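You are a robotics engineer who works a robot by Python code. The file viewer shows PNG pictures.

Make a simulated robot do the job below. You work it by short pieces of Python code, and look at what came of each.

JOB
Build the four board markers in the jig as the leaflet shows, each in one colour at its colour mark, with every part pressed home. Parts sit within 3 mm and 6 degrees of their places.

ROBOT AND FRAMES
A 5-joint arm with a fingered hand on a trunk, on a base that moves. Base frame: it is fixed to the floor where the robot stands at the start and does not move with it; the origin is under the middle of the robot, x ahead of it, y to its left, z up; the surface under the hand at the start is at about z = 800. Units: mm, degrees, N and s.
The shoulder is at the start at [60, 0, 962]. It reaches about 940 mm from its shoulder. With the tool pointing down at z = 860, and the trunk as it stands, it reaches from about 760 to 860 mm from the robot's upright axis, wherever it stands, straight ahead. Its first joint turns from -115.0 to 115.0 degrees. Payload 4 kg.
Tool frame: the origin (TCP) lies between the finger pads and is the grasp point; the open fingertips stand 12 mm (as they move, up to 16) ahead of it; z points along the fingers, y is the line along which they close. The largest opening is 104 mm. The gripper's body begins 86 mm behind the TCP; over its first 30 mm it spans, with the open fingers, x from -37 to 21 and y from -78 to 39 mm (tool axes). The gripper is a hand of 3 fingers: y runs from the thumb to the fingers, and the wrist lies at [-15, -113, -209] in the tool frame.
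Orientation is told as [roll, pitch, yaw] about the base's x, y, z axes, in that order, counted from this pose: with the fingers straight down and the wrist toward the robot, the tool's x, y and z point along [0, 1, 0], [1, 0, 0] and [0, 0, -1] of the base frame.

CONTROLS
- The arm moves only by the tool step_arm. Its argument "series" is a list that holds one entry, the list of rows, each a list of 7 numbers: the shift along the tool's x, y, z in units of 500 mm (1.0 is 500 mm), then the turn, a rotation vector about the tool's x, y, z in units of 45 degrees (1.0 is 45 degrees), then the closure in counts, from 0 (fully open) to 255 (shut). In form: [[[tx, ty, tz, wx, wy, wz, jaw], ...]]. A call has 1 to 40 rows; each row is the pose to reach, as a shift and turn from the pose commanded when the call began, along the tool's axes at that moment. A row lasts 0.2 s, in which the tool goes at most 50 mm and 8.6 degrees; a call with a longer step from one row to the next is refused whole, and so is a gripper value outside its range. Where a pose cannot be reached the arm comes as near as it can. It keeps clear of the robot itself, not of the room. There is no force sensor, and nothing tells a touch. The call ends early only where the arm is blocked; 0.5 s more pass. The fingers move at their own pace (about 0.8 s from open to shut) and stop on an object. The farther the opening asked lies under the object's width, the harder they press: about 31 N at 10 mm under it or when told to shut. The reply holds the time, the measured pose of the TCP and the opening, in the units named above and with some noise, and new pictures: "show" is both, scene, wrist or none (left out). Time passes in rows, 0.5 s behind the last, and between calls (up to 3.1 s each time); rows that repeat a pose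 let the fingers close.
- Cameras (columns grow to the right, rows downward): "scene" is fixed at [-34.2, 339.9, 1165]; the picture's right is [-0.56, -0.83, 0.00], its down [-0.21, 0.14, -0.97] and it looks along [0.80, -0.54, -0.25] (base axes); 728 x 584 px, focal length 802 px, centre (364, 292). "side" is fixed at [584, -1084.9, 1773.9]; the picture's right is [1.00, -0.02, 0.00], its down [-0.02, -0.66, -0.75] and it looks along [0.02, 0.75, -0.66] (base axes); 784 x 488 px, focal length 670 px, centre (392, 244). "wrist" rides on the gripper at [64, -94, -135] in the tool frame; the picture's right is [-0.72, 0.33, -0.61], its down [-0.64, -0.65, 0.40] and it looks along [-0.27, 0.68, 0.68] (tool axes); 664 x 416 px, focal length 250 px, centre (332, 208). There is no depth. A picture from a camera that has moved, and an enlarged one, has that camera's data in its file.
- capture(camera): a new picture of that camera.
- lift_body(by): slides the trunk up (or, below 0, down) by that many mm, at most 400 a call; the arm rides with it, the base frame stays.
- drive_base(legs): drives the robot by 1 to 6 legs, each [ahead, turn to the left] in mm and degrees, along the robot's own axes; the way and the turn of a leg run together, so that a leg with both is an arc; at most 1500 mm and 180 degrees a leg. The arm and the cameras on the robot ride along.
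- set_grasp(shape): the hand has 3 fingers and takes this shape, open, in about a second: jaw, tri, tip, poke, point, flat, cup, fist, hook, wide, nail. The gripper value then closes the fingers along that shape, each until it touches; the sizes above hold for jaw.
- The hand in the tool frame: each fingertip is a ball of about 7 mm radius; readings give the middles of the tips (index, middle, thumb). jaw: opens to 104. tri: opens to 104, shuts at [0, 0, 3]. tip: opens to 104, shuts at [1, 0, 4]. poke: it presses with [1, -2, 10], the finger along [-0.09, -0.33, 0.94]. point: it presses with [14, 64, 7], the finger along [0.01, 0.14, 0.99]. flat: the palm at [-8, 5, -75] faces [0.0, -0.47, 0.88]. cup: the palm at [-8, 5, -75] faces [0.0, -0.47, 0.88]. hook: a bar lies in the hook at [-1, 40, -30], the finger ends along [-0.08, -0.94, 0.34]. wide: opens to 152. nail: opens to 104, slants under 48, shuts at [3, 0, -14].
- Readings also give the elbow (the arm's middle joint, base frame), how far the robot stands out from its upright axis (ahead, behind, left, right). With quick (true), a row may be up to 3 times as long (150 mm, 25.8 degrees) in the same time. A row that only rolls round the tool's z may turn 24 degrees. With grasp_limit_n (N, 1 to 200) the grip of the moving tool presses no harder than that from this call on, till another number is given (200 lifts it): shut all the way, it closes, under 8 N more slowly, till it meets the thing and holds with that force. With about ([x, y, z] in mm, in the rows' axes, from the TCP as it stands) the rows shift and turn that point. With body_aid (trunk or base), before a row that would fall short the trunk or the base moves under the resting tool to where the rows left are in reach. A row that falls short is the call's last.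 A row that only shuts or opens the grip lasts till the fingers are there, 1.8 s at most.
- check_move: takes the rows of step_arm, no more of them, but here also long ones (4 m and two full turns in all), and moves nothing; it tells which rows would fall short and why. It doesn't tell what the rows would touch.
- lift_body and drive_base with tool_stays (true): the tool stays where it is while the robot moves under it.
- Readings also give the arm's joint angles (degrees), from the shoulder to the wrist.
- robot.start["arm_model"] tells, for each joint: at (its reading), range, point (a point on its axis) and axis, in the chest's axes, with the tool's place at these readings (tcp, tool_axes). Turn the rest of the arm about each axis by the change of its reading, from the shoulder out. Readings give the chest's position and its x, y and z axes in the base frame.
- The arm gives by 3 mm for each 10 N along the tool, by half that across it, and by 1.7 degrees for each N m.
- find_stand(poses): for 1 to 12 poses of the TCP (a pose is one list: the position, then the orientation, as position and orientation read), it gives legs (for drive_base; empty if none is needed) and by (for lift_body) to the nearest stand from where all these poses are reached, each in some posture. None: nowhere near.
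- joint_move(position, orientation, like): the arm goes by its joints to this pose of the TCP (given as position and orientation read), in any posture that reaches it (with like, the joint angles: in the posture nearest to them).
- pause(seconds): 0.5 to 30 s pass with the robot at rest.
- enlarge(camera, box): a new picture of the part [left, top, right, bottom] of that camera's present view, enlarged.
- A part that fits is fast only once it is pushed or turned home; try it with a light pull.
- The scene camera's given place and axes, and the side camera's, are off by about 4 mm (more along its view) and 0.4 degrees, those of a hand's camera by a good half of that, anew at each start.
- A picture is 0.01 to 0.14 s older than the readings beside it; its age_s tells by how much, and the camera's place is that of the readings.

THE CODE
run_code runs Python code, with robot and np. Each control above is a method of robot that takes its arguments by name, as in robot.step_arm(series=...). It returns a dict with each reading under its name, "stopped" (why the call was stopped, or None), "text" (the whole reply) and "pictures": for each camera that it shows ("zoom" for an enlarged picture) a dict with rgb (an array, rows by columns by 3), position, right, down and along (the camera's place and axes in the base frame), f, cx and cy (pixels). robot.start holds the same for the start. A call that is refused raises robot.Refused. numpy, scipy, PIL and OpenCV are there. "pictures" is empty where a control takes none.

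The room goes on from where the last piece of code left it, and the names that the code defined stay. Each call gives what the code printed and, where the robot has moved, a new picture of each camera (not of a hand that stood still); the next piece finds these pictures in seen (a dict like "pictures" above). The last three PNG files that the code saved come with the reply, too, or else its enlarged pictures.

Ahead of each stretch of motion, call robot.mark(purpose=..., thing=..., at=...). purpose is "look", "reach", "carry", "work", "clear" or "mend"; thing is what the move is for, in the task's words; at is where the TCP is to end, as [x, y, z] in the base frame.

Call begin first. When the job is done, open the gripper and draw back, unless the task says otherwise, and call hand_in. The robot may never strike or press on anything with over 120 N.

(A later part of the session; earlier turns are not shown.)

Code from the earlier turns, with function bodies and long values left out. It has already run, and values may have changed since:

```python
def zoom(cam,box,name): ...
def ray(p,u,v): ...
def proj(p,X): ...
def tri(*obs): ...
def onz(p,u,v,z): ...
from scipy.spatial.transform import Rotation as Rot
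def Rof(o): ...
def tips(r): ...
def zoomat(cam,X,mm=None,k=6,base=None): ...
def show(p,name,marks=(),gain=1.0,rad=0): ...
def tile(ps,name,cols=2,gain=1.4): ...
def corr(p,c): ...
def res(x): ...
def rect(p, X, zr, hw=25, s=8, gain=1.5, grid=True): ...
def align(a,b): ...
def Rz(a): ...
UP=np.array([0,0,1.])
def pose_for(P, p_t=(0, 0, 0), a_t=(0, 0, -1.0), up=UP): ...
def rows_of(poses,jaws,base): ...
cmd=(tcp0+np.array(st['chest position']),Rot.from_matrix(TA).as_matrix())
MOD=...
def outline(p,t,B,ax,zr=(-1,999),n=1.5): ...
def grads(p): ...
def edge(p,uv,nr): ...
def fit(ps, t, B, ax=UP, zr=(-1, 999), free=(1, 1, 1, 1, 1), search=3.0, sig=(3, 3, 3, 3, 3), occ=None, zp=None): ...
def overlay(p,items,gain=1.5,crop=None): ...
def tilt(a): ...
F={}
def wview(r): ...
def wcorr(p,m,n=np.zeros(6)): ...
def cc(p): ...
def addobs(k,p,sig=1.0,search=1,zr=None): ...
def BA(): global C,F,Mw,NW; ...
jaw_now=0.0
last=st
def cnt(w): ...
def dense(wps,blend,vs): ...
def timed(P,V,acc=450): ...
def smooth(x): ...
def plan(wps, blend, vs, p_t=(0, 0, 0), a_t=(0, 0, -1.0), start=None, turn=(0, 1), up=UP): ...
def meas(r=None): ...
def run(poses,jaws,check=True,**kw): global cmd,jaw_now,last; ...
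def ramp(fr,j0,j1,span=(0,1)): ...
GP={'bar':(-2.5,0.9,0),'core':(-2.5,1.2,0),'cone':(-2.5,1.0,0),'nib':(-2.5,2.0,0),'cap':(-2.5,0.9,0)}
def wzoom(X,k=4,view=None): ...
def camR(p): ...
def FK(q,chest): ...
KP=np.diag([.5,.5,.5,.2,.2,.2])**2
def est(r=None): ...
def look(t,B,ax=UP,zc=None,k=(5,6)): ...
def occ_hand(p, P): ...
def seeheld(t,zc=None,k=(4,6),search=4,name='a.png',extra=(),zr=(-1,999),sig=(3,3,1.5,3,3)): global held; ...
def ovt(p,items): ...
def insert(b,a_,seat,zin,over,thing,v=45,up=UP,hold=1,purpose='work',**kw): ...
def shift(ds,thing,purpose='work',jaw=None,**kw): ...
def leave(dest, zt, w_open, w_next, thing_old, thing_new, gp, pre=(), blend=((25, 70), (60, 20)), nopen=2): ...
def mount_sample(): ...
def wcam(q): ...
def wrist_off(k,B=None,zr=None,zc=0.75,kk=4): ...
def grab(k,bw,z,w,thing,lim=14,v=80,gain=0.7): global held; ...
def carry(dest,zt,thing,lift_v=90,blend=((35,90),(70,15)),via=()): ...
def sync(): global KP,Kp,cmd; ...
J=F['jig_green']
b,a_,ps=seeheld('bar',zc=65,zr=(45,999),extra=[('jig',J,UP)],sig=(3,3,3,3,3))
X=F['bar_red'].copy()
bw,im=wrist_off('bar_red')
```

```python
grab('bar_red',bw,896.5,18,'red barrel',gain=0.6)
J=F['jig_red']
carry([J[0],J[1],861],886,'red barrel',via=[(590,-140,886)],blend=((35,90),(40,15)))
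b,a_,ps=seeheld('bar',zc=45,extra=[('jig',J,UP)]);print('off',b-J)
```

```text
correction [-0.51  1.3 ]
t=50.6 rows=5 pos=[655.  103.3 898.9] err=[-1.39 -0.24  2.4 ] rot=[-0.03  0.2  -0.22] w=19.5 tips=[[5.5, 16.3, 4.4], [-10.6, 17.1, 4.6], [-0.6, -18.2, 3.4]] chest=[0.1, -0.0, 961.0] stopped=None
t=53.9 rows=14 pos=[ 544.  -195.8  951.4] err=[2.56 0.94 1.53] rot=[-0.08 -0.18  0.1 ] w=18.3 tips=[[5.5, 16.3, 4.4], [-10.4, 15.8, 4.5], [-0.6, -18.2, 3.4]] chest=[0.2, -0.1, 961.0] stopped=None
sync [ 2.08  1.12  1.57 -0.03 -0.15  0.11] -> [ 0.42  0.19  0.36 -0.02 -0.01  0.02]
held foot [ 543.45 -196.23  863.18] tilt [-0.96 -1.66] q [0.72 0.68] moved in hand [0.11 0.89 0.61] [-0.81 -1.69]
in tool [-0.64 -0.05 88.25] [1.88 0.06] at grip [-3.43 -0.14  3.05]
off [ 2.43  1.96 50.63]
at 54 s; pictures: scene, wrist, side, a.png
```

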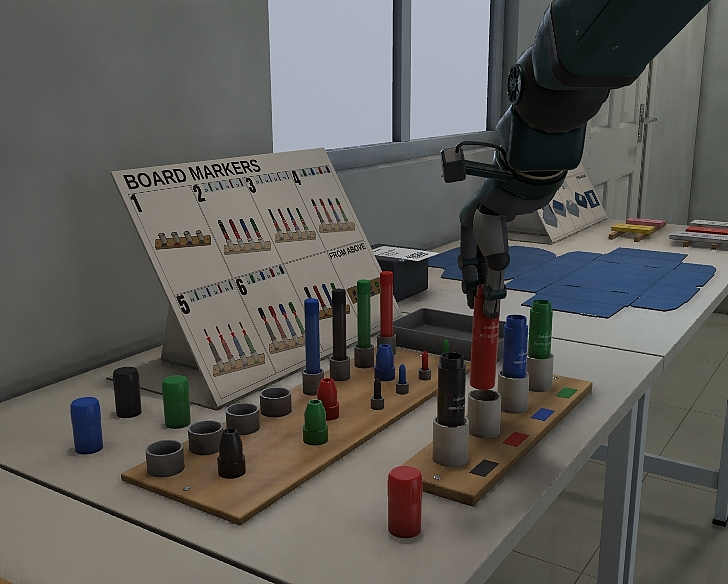

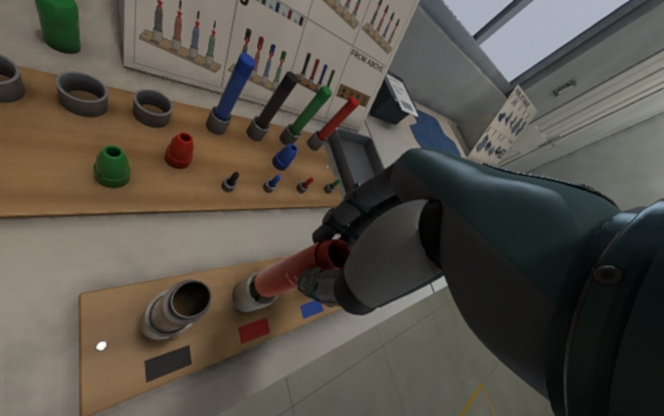

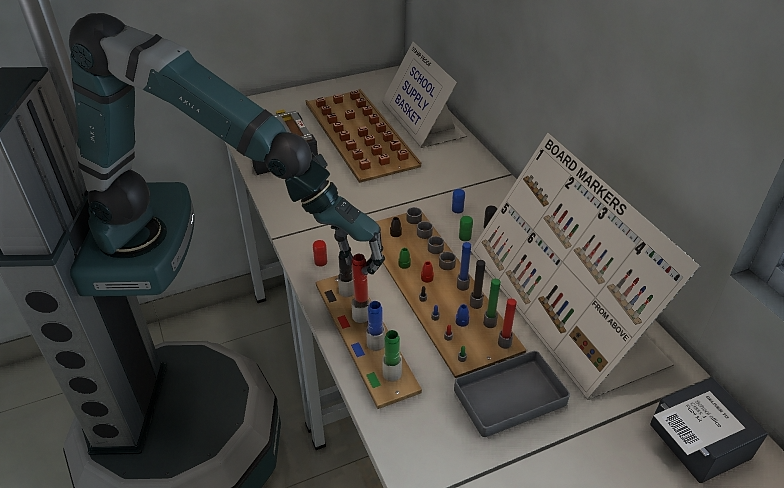

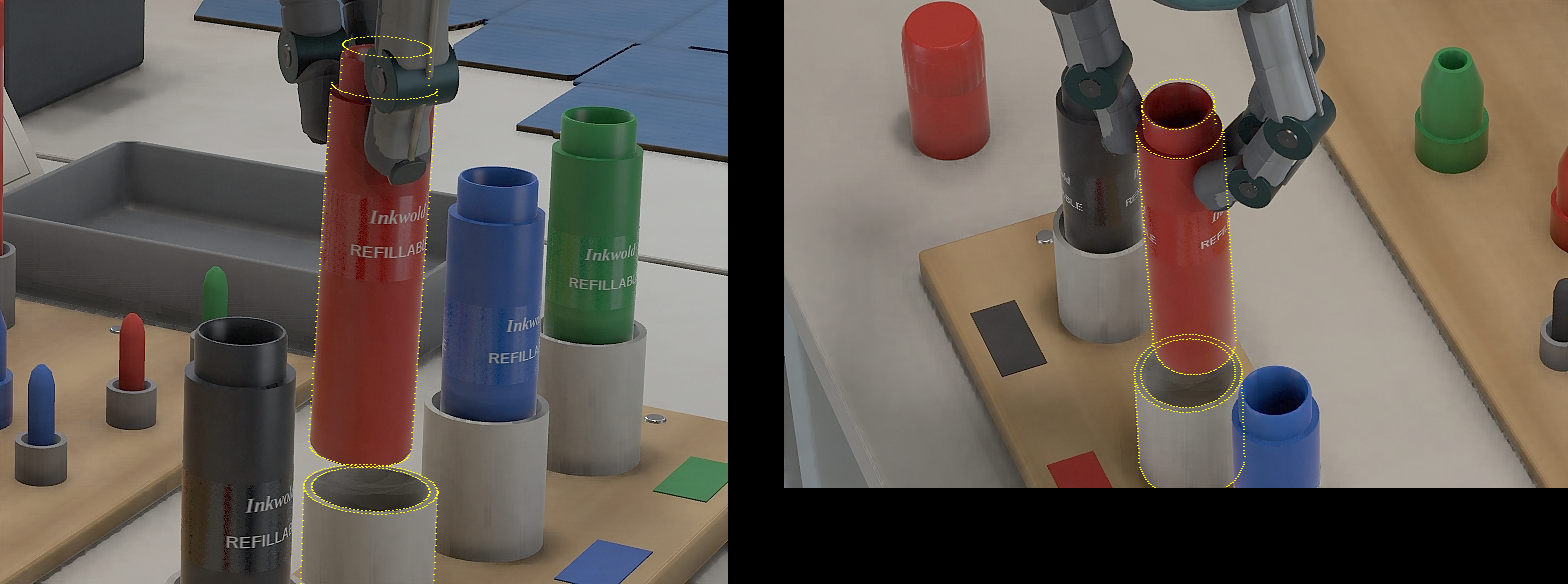

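```python
def lineup(b,a_,dest,thing,up=UP,purpose='carry'):
    pc,Rc=cmd;p_t=Rc.T@(b-pc);a_t=Rc.T@a_;a0=Rc.T@up;dest=np.array(dest,float)
    n=int(max(2,np.ceil(np.linalg.norm(dest-b)/4),np.ceil(np.degrees(np.arccos(min(1,a_@up)))/1.5)))
    dR=Rot.from_matrix(Rc@pose_for(b,p_t,a0,up)[1].T).as_rotvec();poses=[]
    for s in smooth(np.linspace(0,1,n+1)[1:]):
        X=b+s*(dest-b);R=Rot.from_rotvec(dR*(1-s)).as_matrix()@pose_for(X,p_t,a0+(a_t-a0)*s,up)[1];poses.append((X-R@p_t,R))
    robot.mark(purpose=purpose,thing=thing,at=[float(x) for x in poses[-1][0]])
    return run(poses,jaw_now)
lineup(b,a_,[J[0],J[1],855.5],'red barrel')
b,a_,ps=seeheld('bar',zc=45,extra=[('jig',J,UP)]);print('off',b-J)
```

```text
t=55.0 rows=3 pos=[ 540.4 -195.6  942.4] err=[-0.39  0.4  -0.13] rot=[ 0.24  0.02 -0.13] w=19.8 tips=[[7.7, 15.7, 3.8], [-10.4, 15.8, 4.5], [0.5, -19.0, 2.9]] chest=[0.1, -0.1, 961.0] stopped=None
held foot [ 540.31 -197.84  853.9 ] tilt [-0.49 -1.09] q [0.67 0.71] moved in hand [ 1.38  0.77 -0.08] [-0.7 -0.9]
in tool [ 0.58  0.96 88.28] [2.98 0.38] at grip [-3.85  0.39  3.12]
off [-0.71  0.35 41.34]
at 55 s; pictures: scene, wrist, side, a.png
```

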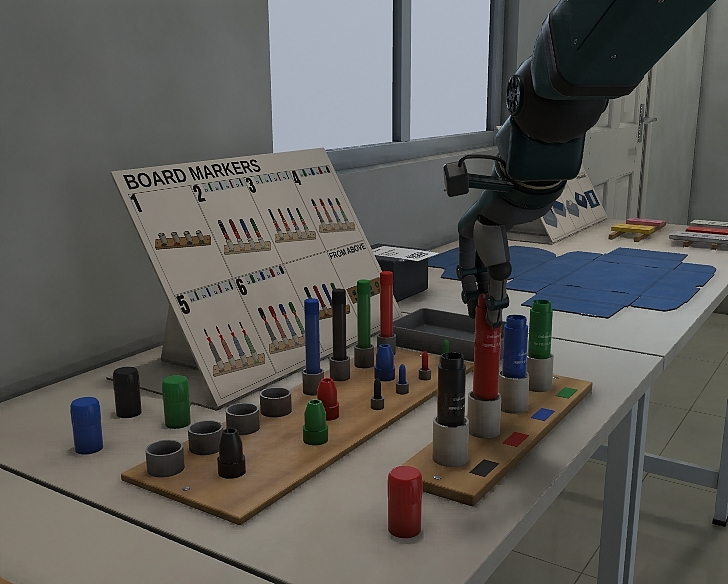

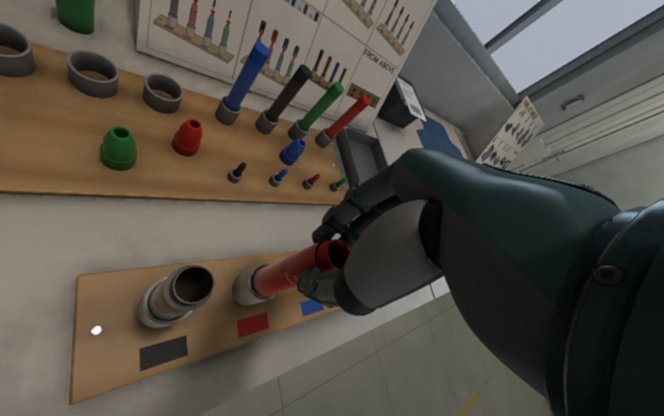

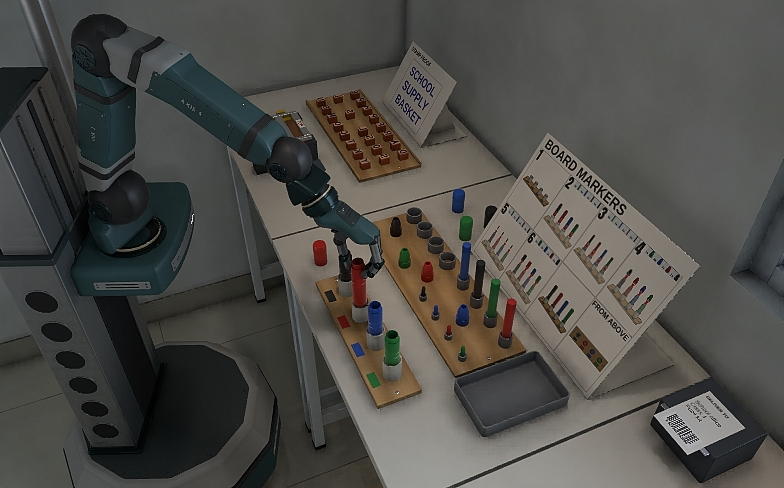

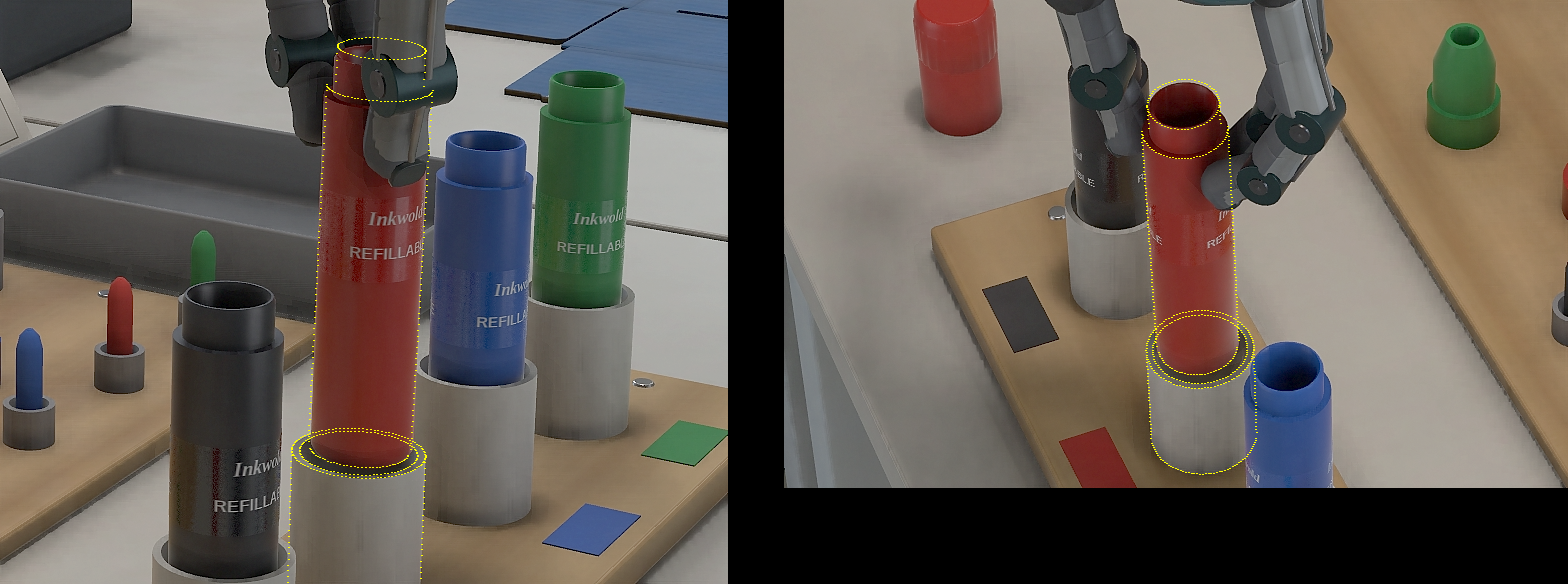

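```python
insert(b,a_,J,36,2.5,'red barrel',v=50,purpose='carry')
b,a_,ps=seeheld('bar',zc=65,zr=(45,999),extra=[('jig',J,UP)],sig=(3,3,3,3,3));print('off',b-J)
```

```text
t=56.7 rows=6 pos=[ 541.  -193.6  900.1] err=[-1.14  1.02  1.46] rot=[ 0.06 -0.19 -0.36] w=19.9 tips=[[6.3, 15.8, 3.9], [-10.4, 15.8, 4.5], [-1.0, -18.0, 2.8]] chest=[-0.1, -0.0, 961.1] stopped=None
held foot [ 541.97 -198.81  811.65] tilt [-1.2   0.84] q [0.85 0.7 ] moved in hand [ 1.67 -0.43  0.26] [-0.95  0.72]
in tool [ 0.71  2.68 88.01] [2.61 1.51] at grip [-3.16  0.44  3.12]
off [ 0.95 -0.62 -0.9 ]
at 57 s; pictures: scene, wrist, side, a.png
```

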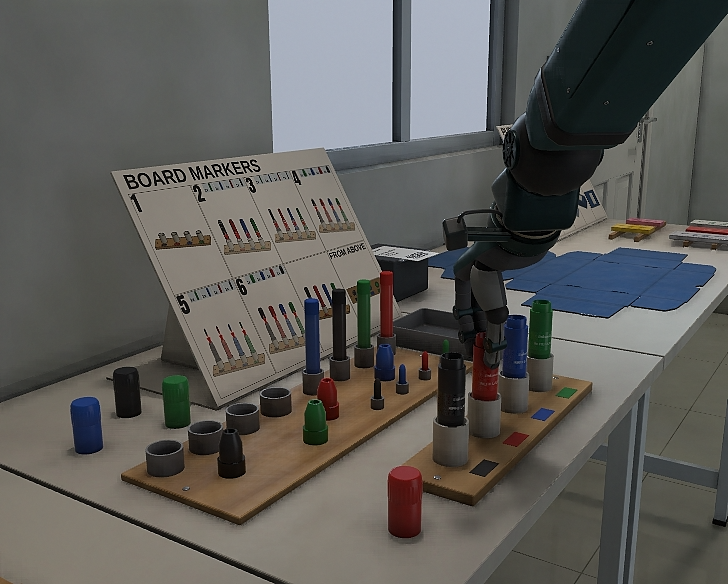

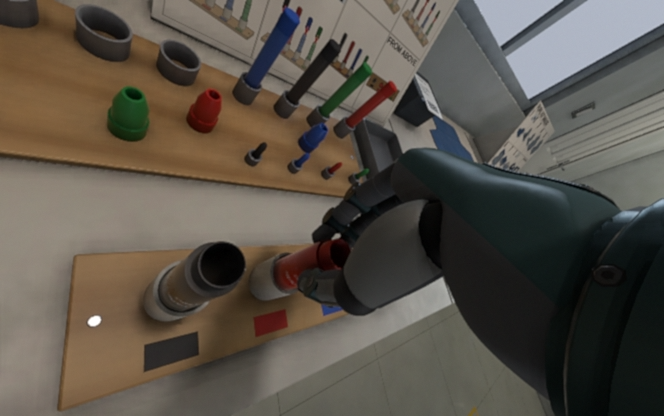

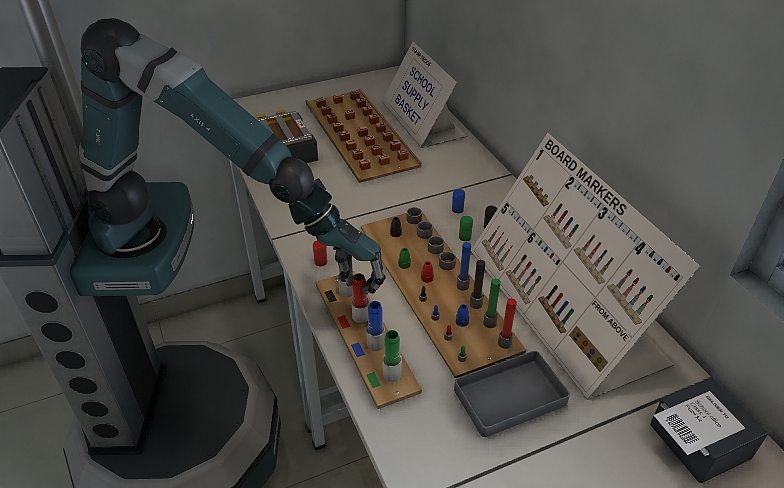

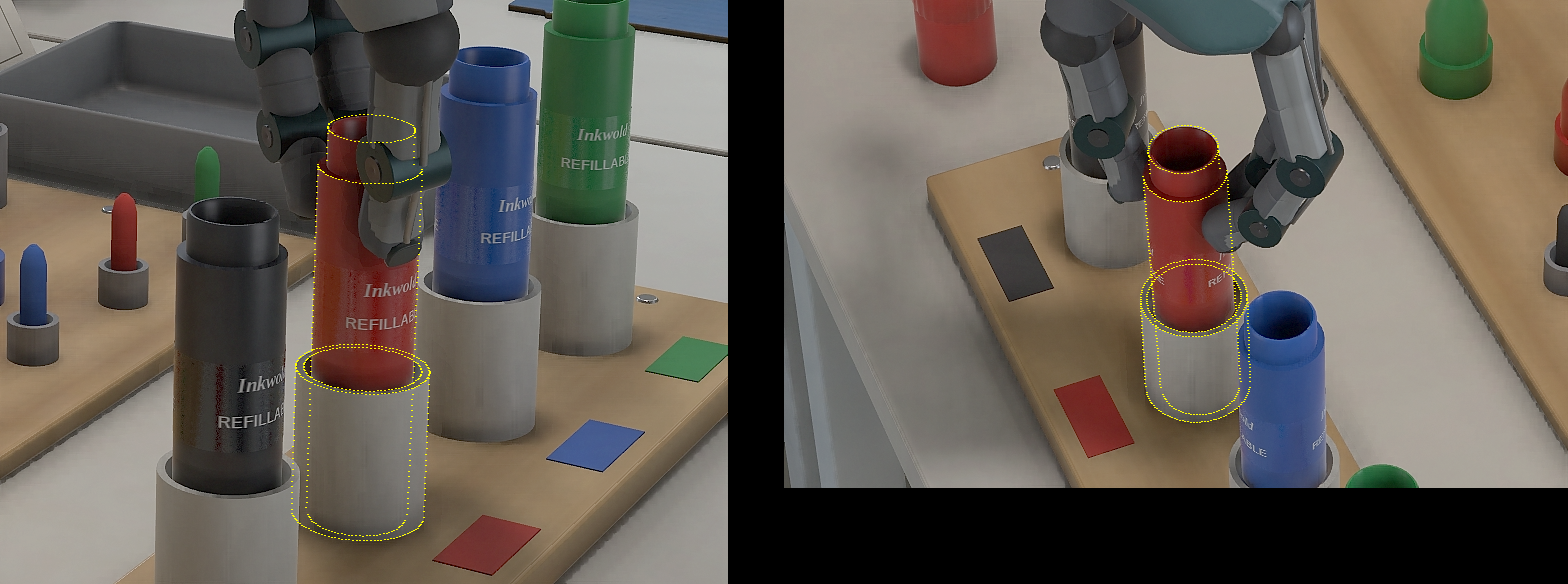

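```python
robot.mark(purpose='clear',thing='red barrel',at=[float(v) for v in cmd[0]+[0,0,120]])
run([cmd],cnt(42))
c0=np.array(last['chest position']);p0=est()[0]
r=robot.lift_body(by=120);last=r;print(r['text'])
cmd=(cmd[0]+[0,0,r['chest position'][2]-c0[2]],cmd[1]);Kp=cmd[0].copy();KP=KP+np.diag([.8,.8,1.0,.12,.12,.12])**2;sync()
GP['core']=(-1.3,0.4,0)
def goto(dest,zt,w,thing,gp,blend=(70,22),via=()):
    dest=np.array(dest,float)
    poses,fr=plan([list(v) for v in via]+[[dest[0],dest[1],zt],dest],[60]*len(via)+[blend],[240]*(1+len(via))+[120],gp,turn=(0.1,0.8))
    robot.mark(purpose='reach',thing=thing,at=[float(v) for v in poses[-1][0]])
    r=run(poses,ramp(fr,jaw_now,cnt(w),(0.2,0.6)));sync();return r
X=F['core_blue'].copy();X[2]=938
goto(X,968,34,'blue ink core',GP['core'])
bw,im=wrist_off('core_blue')
tile([im]+[ovt(p,[('core',F['core_blue'],UP)]) for p in look('core',F['core_blue'],zc=110,k=(6,6))[:1]],'a.png',2,1)
BAR={}
def seebar(c,k=(5,6)):
    J=F['jig_'+c];ps=look('bar',J,zc=72,k=k);b,a_,q=fit(ps,'bar',BAR[c][0] if c in BAR else J-[0,0,1],zr=(48,999),search=2,sig=(2,2,1,1,1),zp=90);BAR[c]=(b,a_);print(c,'barrel top',b+a_*106,'foot off',b-J,tilt(a_),q);return ps
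for c in('black','red','blue','green'):seebar(c)
```

```text
t=57.9 rows=1 pos=[ 542.2 -194.7  899.4] err=[ 0.06 -0.08  0.76] rot=[ 0.12  0.   -0.16] w=41.5 tips=[[6.5, 28.3, 4.5], [-10.6, 28.7, 4.2], [0.4, -28.7, 2.6]] chest=[0.1, -0.1, 961.0] stopped=None
time_s: 59.9
position: [541.8, -193.6, 1018.0]
orientation: [-3.0, 0.3, -19.3]
width: 41.9
shape: jaw
fingertips: [[6.5, 28.3, 4.5], [-10.6, 28.7, 4.2], [0.4, -28.7, 2.6]]
joint angles: [23.3, 10.6, 0.0, 115.7, 0.0, 16.8, -5.0]
elbow: [149.9, -41.3, 1407.9]
trunk travel left (down, up): [-595.0, 395.0]
robot x, y, heading: [-0.5, 0.2, -0.0]
stands out: [601.0, 286.0, 326.0, 326.0]
chest position: [-0.7, 0.6, 1081.1]
chest axes: [[1.0, 0.0, 0.0], [0.0, 1.0, -0.0001], [0.0, 0.0001, 1.0]]
sync [-0.76  0.95 -0.74  0.11 -0.04 -0.16] -> [-0.4   0.49 -0.49  0.04 -0.02 -0.06]
t=62.1 rows=9 pos=[ 744.6 -115.5  938.3] err=[-2.2  -0.94  0.3 ] rot=[ 0.02  0.1  -0.08] w=33.7 tips=[[6.3, 24.1, 4.2], [-11.1, 23.2, 4.1], [0.0, -25.3, 2.2]] chest=[-0.6, 0.5, 1081.2] stopped=None
sync [-2.01 -0.61  0.24  0.03  0.15 -0.08] -> [-0.75 -0.25  0.01  0.01  0.05 -0.02]
wrist sees core_blue off [-1.25  0.22  0.  ] [0.94] in tool [-0.34  1.   -0.  ] mount [  64.34  -94.67 -136.56] [  64.56  -94.   -137.12]
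black barrel top [ 512.25 -128.5   917.4 ] foot off [-0.46  0.65 -1.16] [ 0.27 -0.16] [0.71 0.68]
red barrel top [ 540.67 -197.78  917.5 ] foot off [-1.14  1.25 -1.04] [ 0.43 -0.46] [0.81 0.58]
blue barrel top [ 569.62 -268.1   917.38] foot off [-0.37 -0.26 -1.17] [ 0.21 -0.22] [0.71 0.7 ]
green barrel top [ 598.19 -336.84  917.37] foot off [-0.24  0.12 -1.18] [ 0.1  -0.12] [0.7  0.63]
at 62 s; pictures: scene, wrist, side, a.png
```

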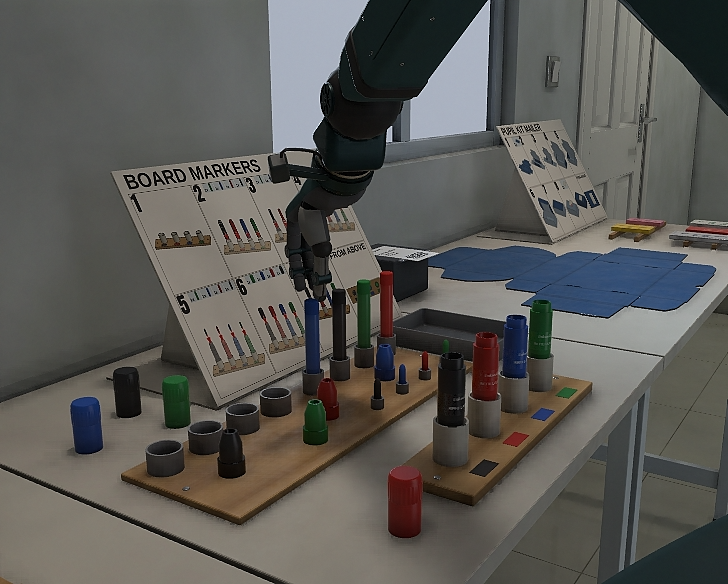

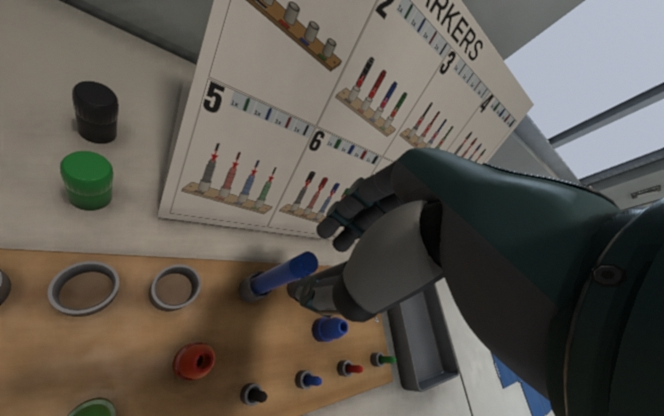

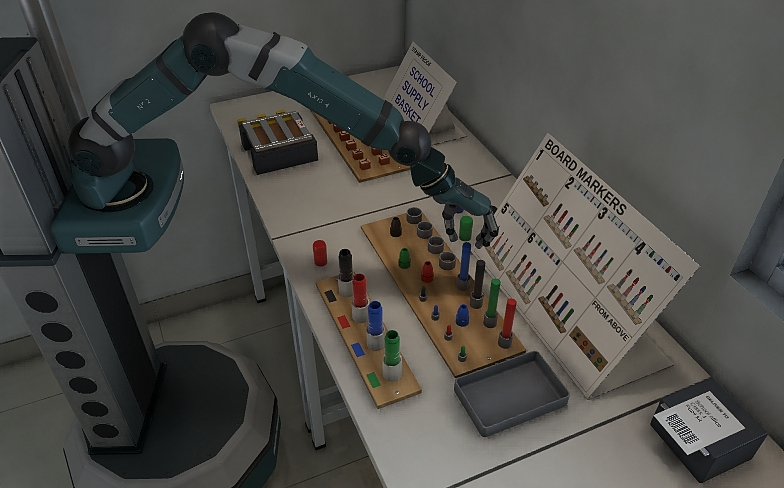

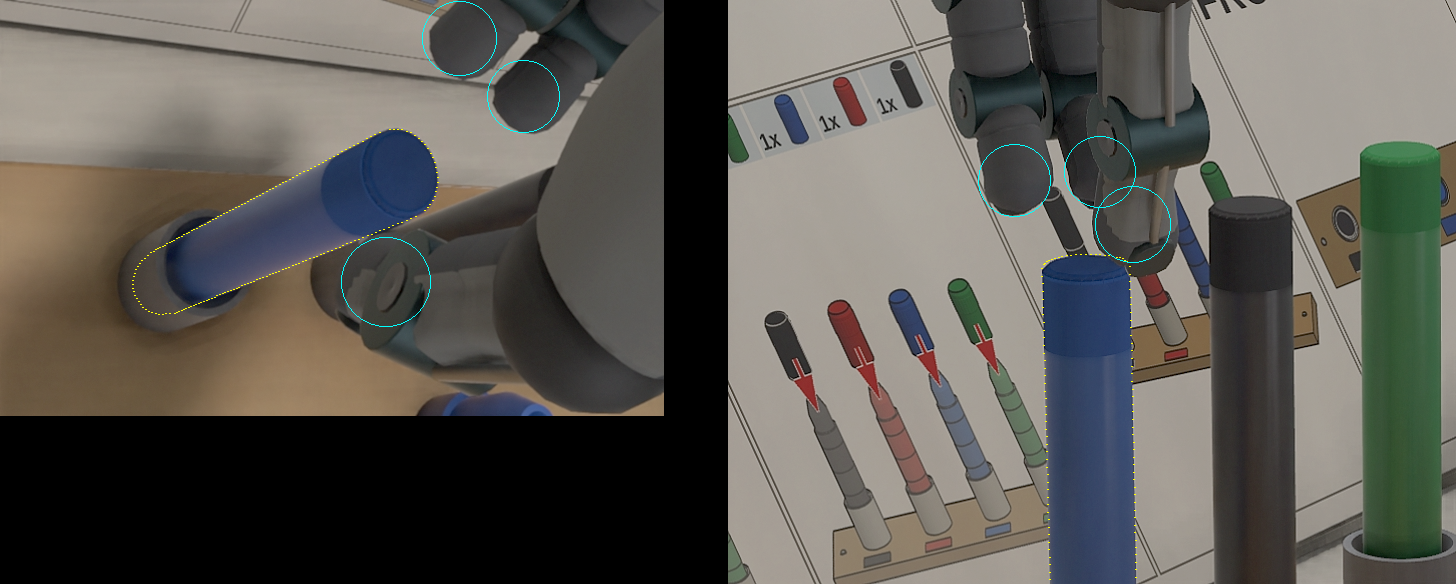

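```python
def btop(c): return BAR[c][0]+BAR[c][1]*106
grab('core_blue',bw,916.5,9.5,'blue ink core',lim=9,gain=0.6)
Tp=btop('blue')
carry(Tp+[0,0,6],945,'blue ink core',lift_v=130,blend=((95,100),(50,14)))
b,a_,ps=seeheld('core',zc=45,k=(4.5,6),extra=[('bar',*BAR['blue'])]);print('off',b-Tp)
```

```text
correction [0.76 0.6 ]
t=63.8 rows=4 pos=[ 746.5 -115.2  916.2] err=[-0.31 -0.99 -0.3 ] rot=[ 0.    0.   -0.11] w=15.5 tips=[[5.0, 13.7, 3.4], [-10.9, 12.8, 3.1], [-0.5, -12.9, 2.7]] chest=[-0.6, 0.5, 1081.2] stopped=None
t=66.6 rows=12 pos=[ 570.  -265.1 1031.7] err=[ 0.1   1.67 -0.24] rot=[-0.18 -0.13  0.13] w=13.8 tips=[[7.5, 13.0, 3.9], [-10.8, 11.3, 2.5], [0.9, -11.8, 2.3]] chest=[-0.6, 0.5, 1081.2] stopped=None
sync [ 0.35  1.45  0.36 -0.19 -0.18  0.17] -> [ 0.12  0.43  0.16 -0.05 -0.04  0.03]
held foot [ 567.51 -266.79  924.63] tilt [ 2.76 -0.35] q [0.93 0.91] moved in hand [-2.81  0.23  0.88] [ 2.94 -0.54]
in tool [ -2.46  -2.16 107.67] [-0.95 -2.84] at grip [-0.72  3.02  3.14]
off [-2.11  1.31  7.25]
at 67 s; pictures: scene, wrist, side, a.png
```

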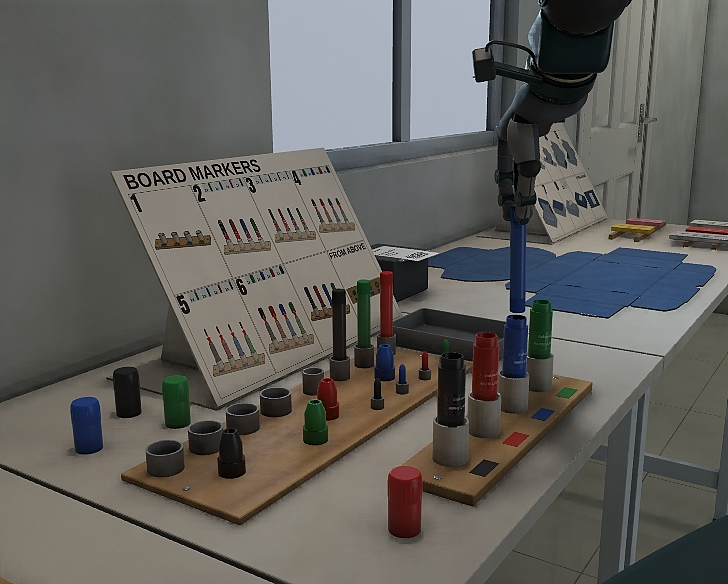

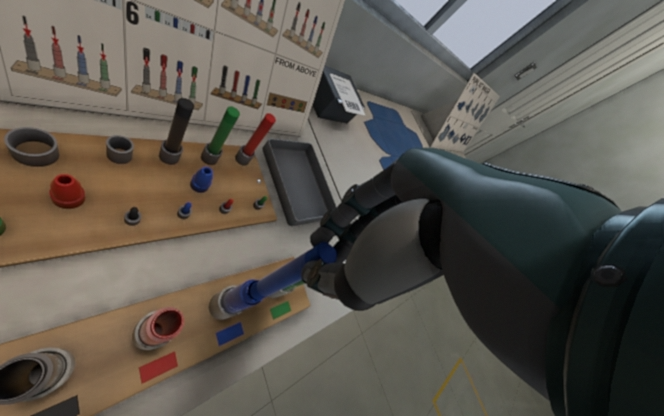

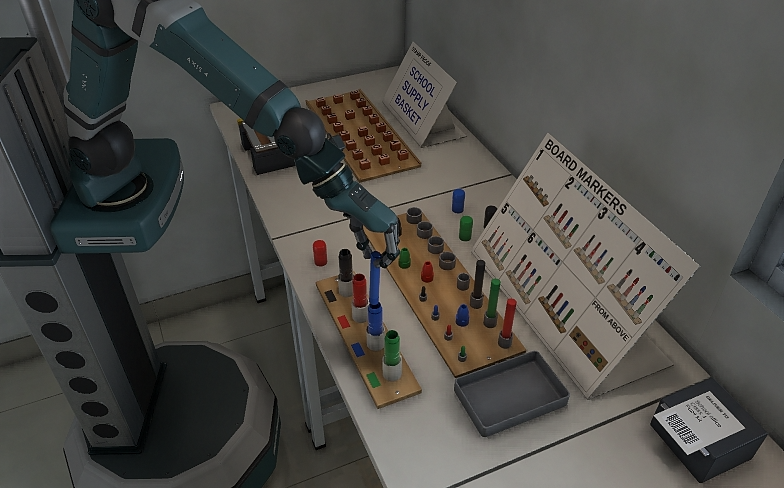

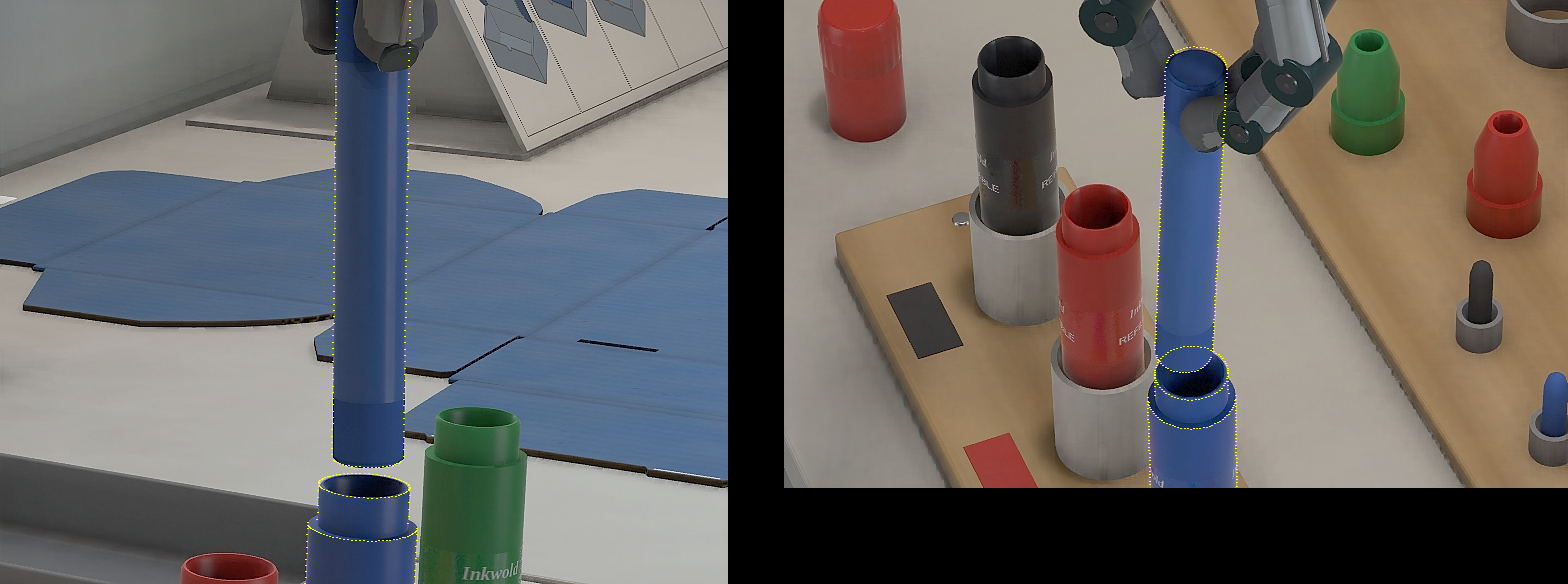

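```python
lineup(b,a_,Tp+[0,0,2.5],'blue ink core')
b,a_,ps=seeheld('core',zc=50,k=(4,6),extra=[('bar',*BAR['blue'])]);print('off',b-Tp)
```

```text
t=67.5 rows=2 pos=[ 567.3 -267.1 1027.7] err=[ 0.32 -0.18  0.36] rot=[-0.12  0.   -0.07] w=13.8 tips=[[7.5, 13.0, 3.9], [-10.8, 11.3, 2.5], [0.9, -11.8, 2.3]] chest=[-0.6, 0.5, 1081.2] stopped=None
held foot [ 568.8  -268.53  920.51] tilt [0.24 0.03] q [0.85 0.94] moved in hand [-0.24  0.41  0.3 ] [0.08 0.14]
in tool [ -2.22  -2.57 107.35] [-1.11 -2.84] at grip [-0.21  2.6   3.15]
off [-0.81 -0.43  3.13]
at 67 s; pictures: scene, wrist, side, a.png
```

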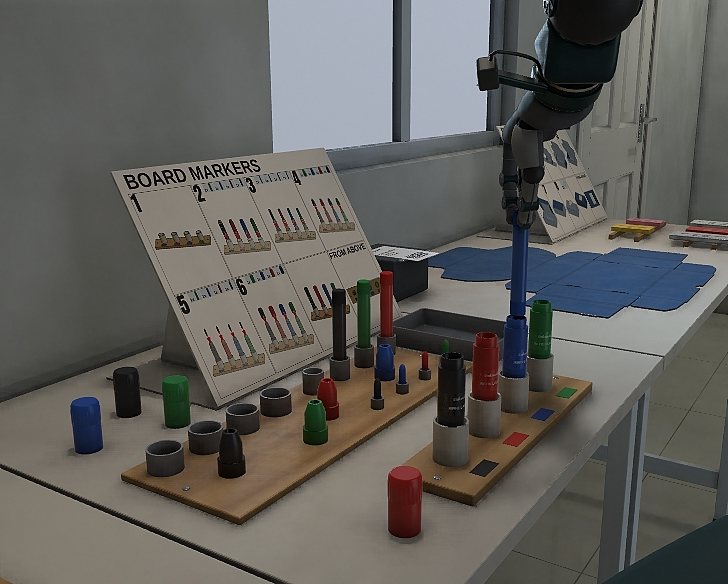

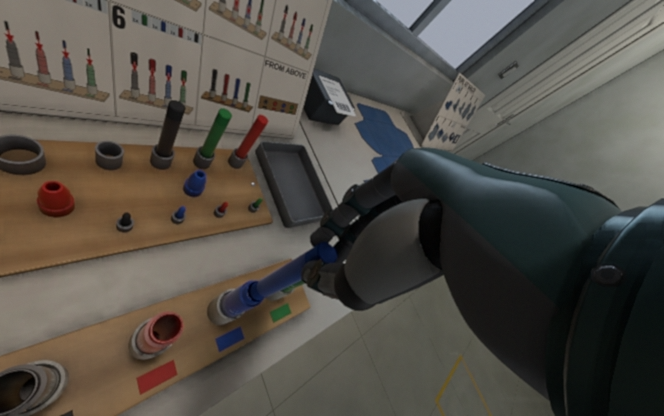

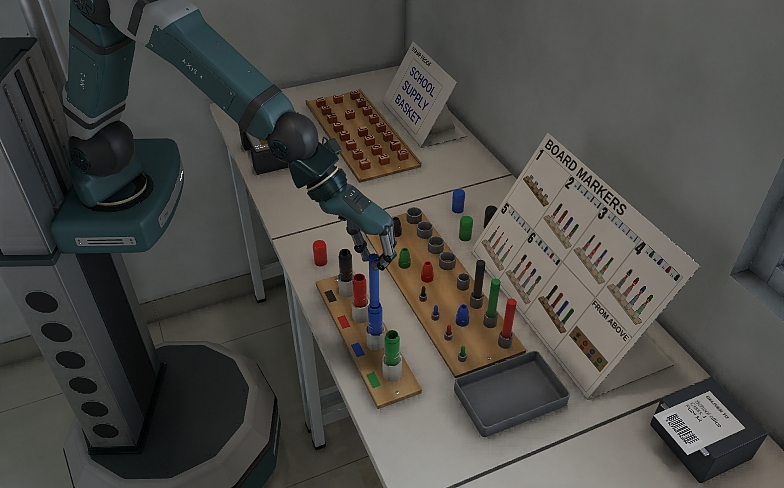

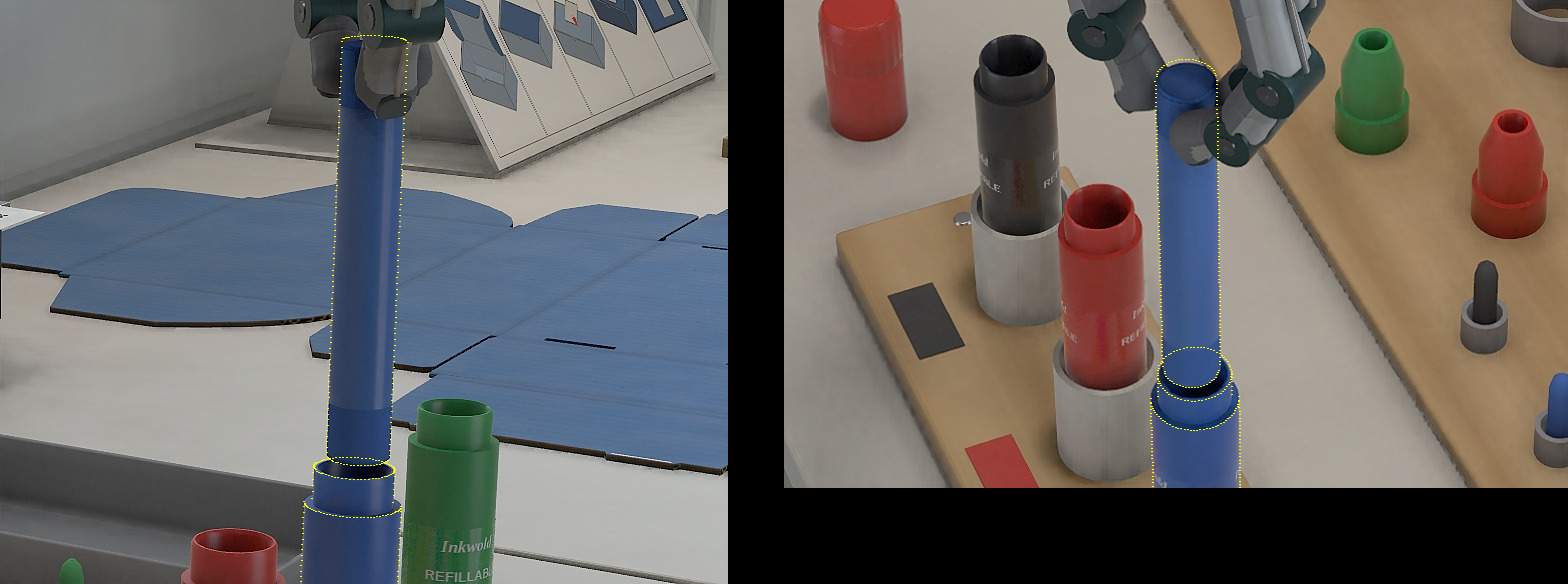

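```python
insert(b,a_,Tp-[0,0,10],11,0,'blue ink core',v=30,purpose='carry')
b,a_,ps=seeheld('core',zc=50,k=(4,6),zr=(16,999),extra=[('bar',*BAR['blue'])]);print('off',b-Tp)
```

```text
t=68.5 rows=3 pos=[ 567.2 -268.5 1014.2] err=[-0.15 -1.96 -0.01] rot=[-0.15  0.25  0.07] w=13.8 tips=[[7.5, 13.0, 3.9], [-10.8, 11.3, 2.5], [0.9, -11.8, 2.3]] chest=[-0.7, 0.5, 1081.2] stopped=None
held foot [ 569.16 -268.89  905.49] tilt [ 0.16 -0.35] q [0.85 0.98] moved in hand [-0.13  0.77 -1.73] [-0.05 -0.43]
in tool [ -1.66  -3.16 109.06] [-0.71 -3.02] at grip [-0.34  2.42  3.15]
off [ -0.45  -0.79 -11.89]
at 69 s; pictures: scene, wrist, side, a.png
```

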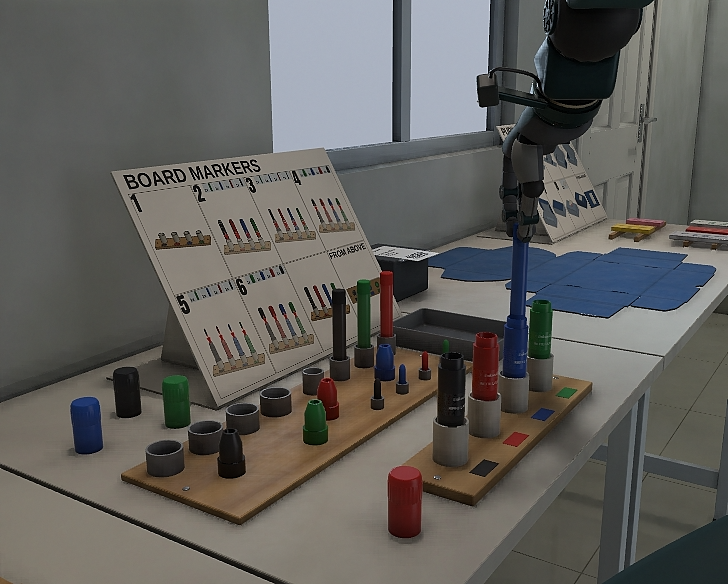

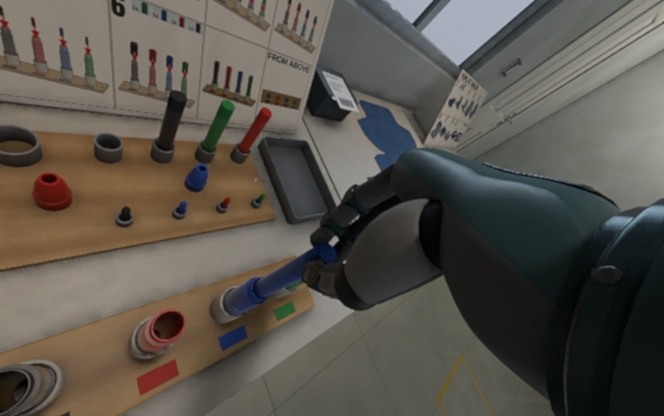

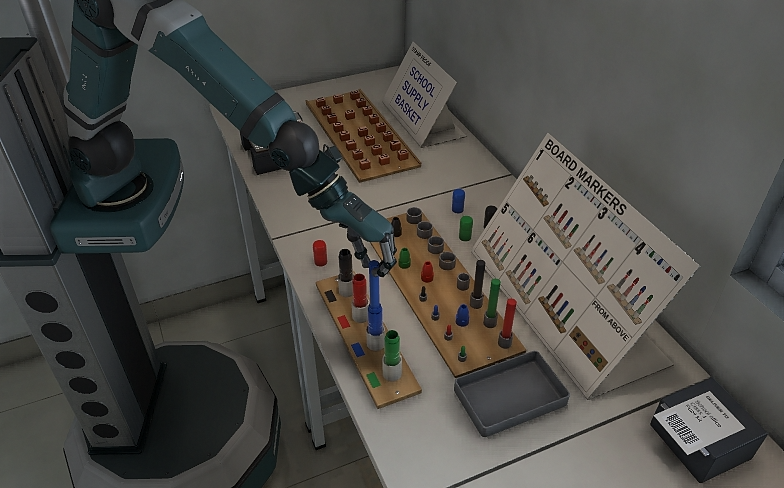

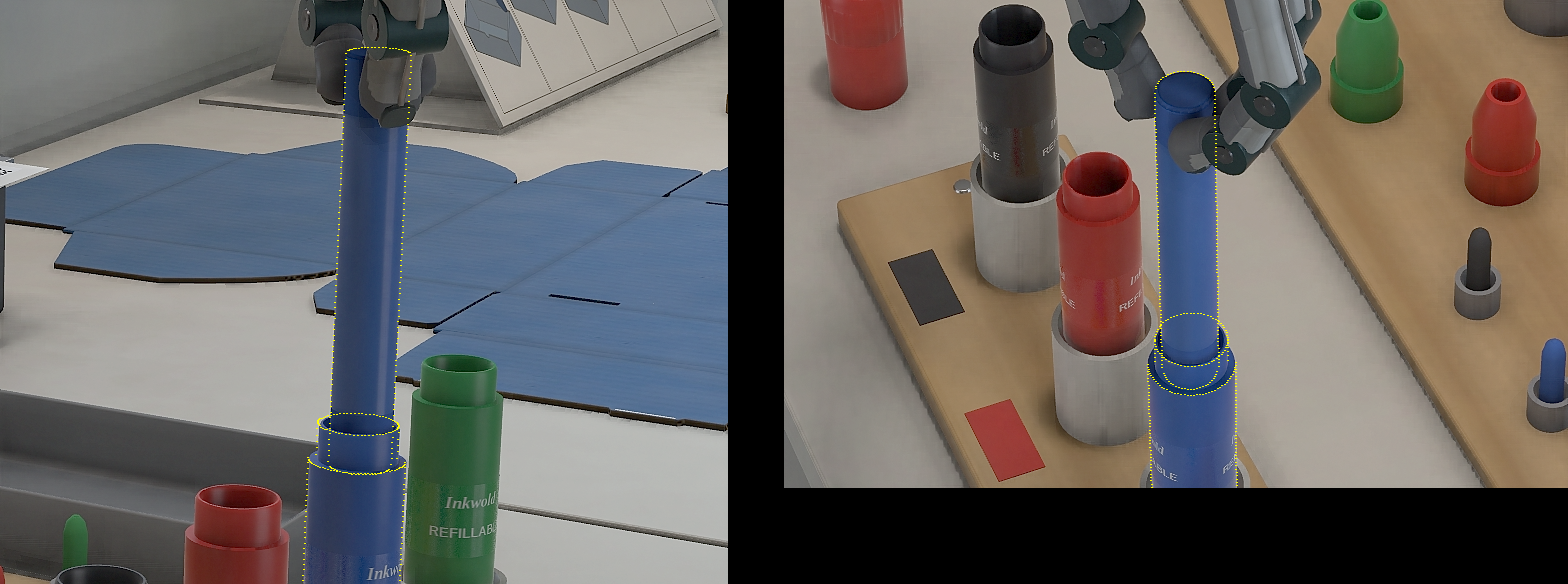

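```python
seat=np.array([Tp[0],Tp[1],815.0])
insert(b,a_,seat,80,0,'blue ink core',v=80)
def seetop(c,t,zfoot,zr,k=(6,6),search=2.5,sig=(2,2,4,1,1),name='a.png',free=(1,1,1,0,0)):
    Tp=btop(c);B=np.array([Tp[0],Tp[1],zfoot]);L=MOD[t]['L'];ps=look(t,B,zc=L-12,k=k)
    b,a_,q=fit(ps,t,B,zr=zr,search=search,occ=occ_hand,sig=sig,free=free);print(c,t,'foot',b,'top',b+a_*L,tilt(a_),q)
    tile([overlay(p,[(t,b,a_)]) for p in ps],name,2,1);return b,a_,ps
b,a_,ps=seetop('blue','core',815,(104,999))
```

```text
t=70.8 rows=9 pos=[ 567.6 -264.8  927. ] err=[0.13 0.3  3.31] rot=[ 0.06 -0.21 -0.04] w=13.9 tips=[[7.5, 13.0, 3.9], [-11.5, 10.7, 2.1], [0.9, -11.8, 2.3]] chest=[-0.8, 0.5, 1081.2] stopped=None
blue core foot [ 569.51 -266.23  817.94] top [ 569.51 -266.23  931.74] [-0.  0.] [1. 1.]
at 71 s; pictures: scene, wrist, side, a.png
```

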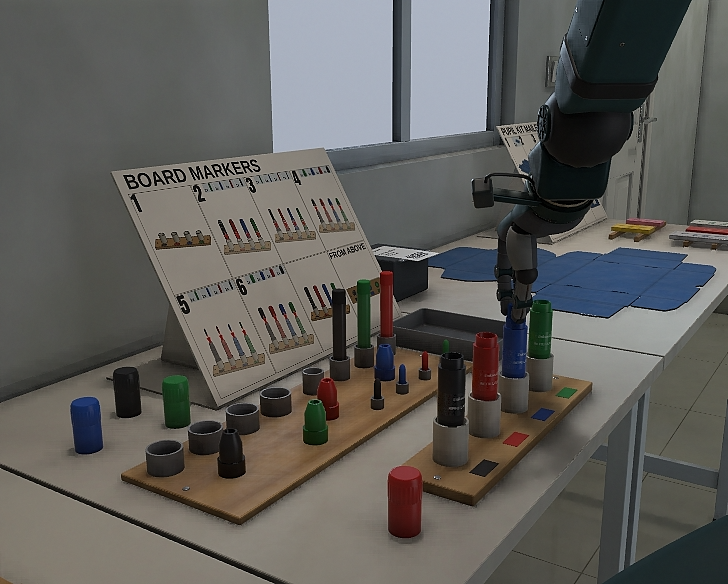

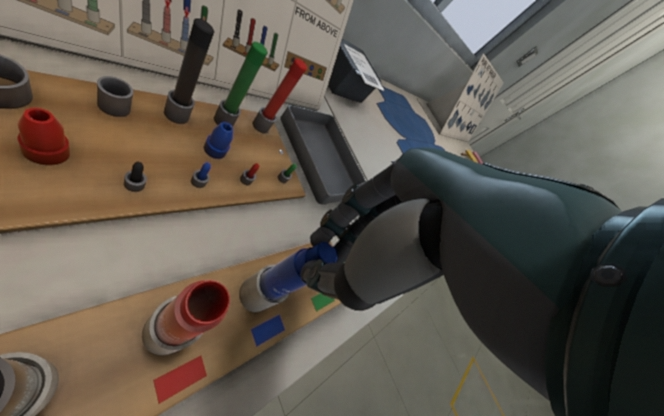

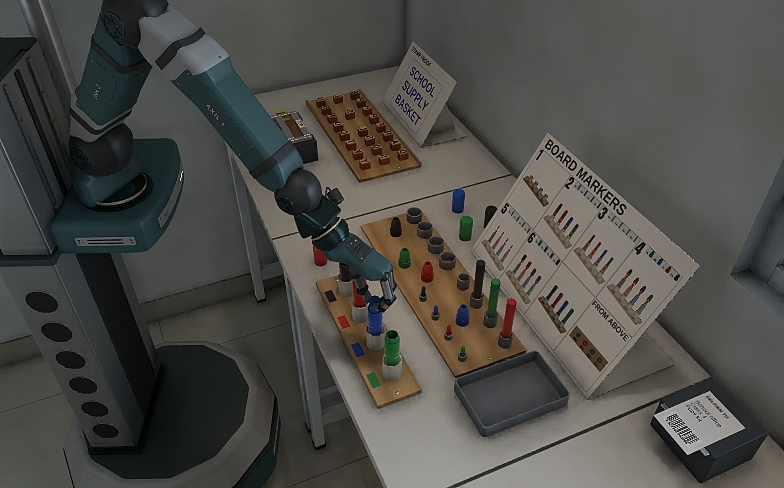

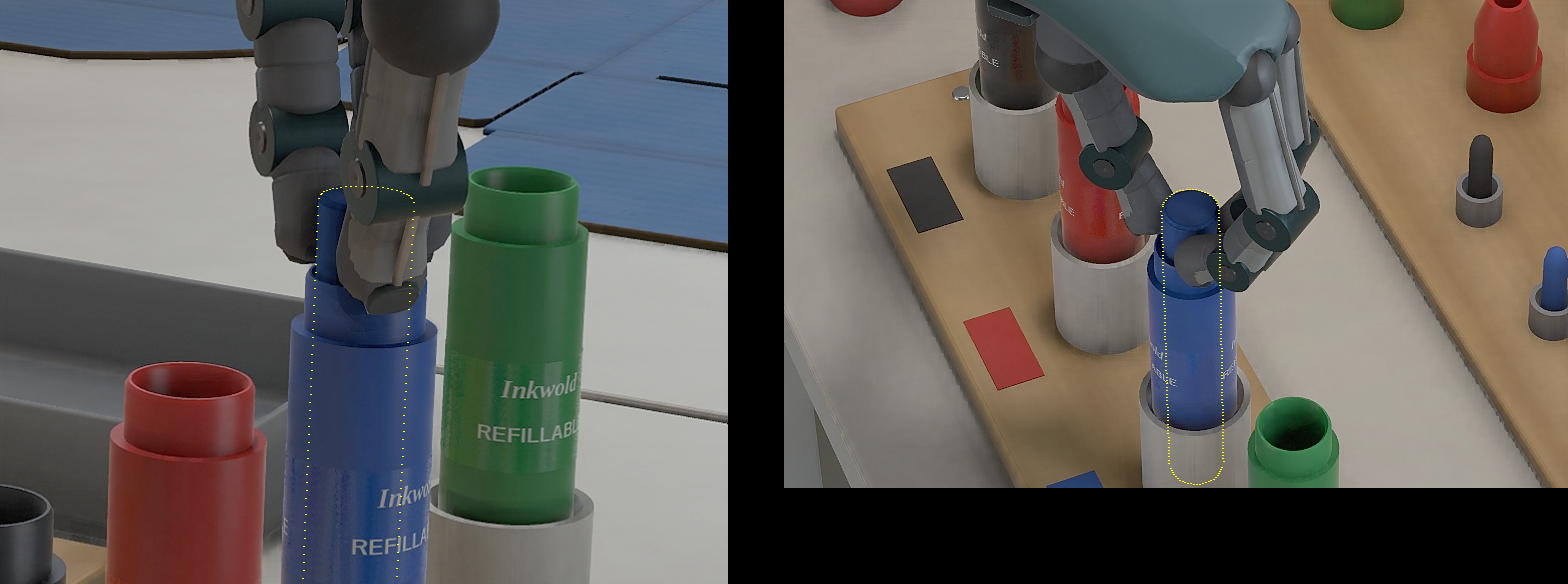

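```python
l1=robot.enlarge(camera='scene',box=[300,180,370,236])['pictures']['zoom']
l2=robot.enlarge(camera='side',box=[595,260,665,330])['pictures']['zoom']
l3=robot.enlarge(camera='scene',box=[195,315,275,379])['pictures']['zoom']
l4=robot.enlarge(camera='wrist',box=[60,0,200,88])['pictures']['zoom']
tile([l1,l2,l3,l4],'a.png',2,1.4)
```

```text
at 71 s; pictures: a.png
```

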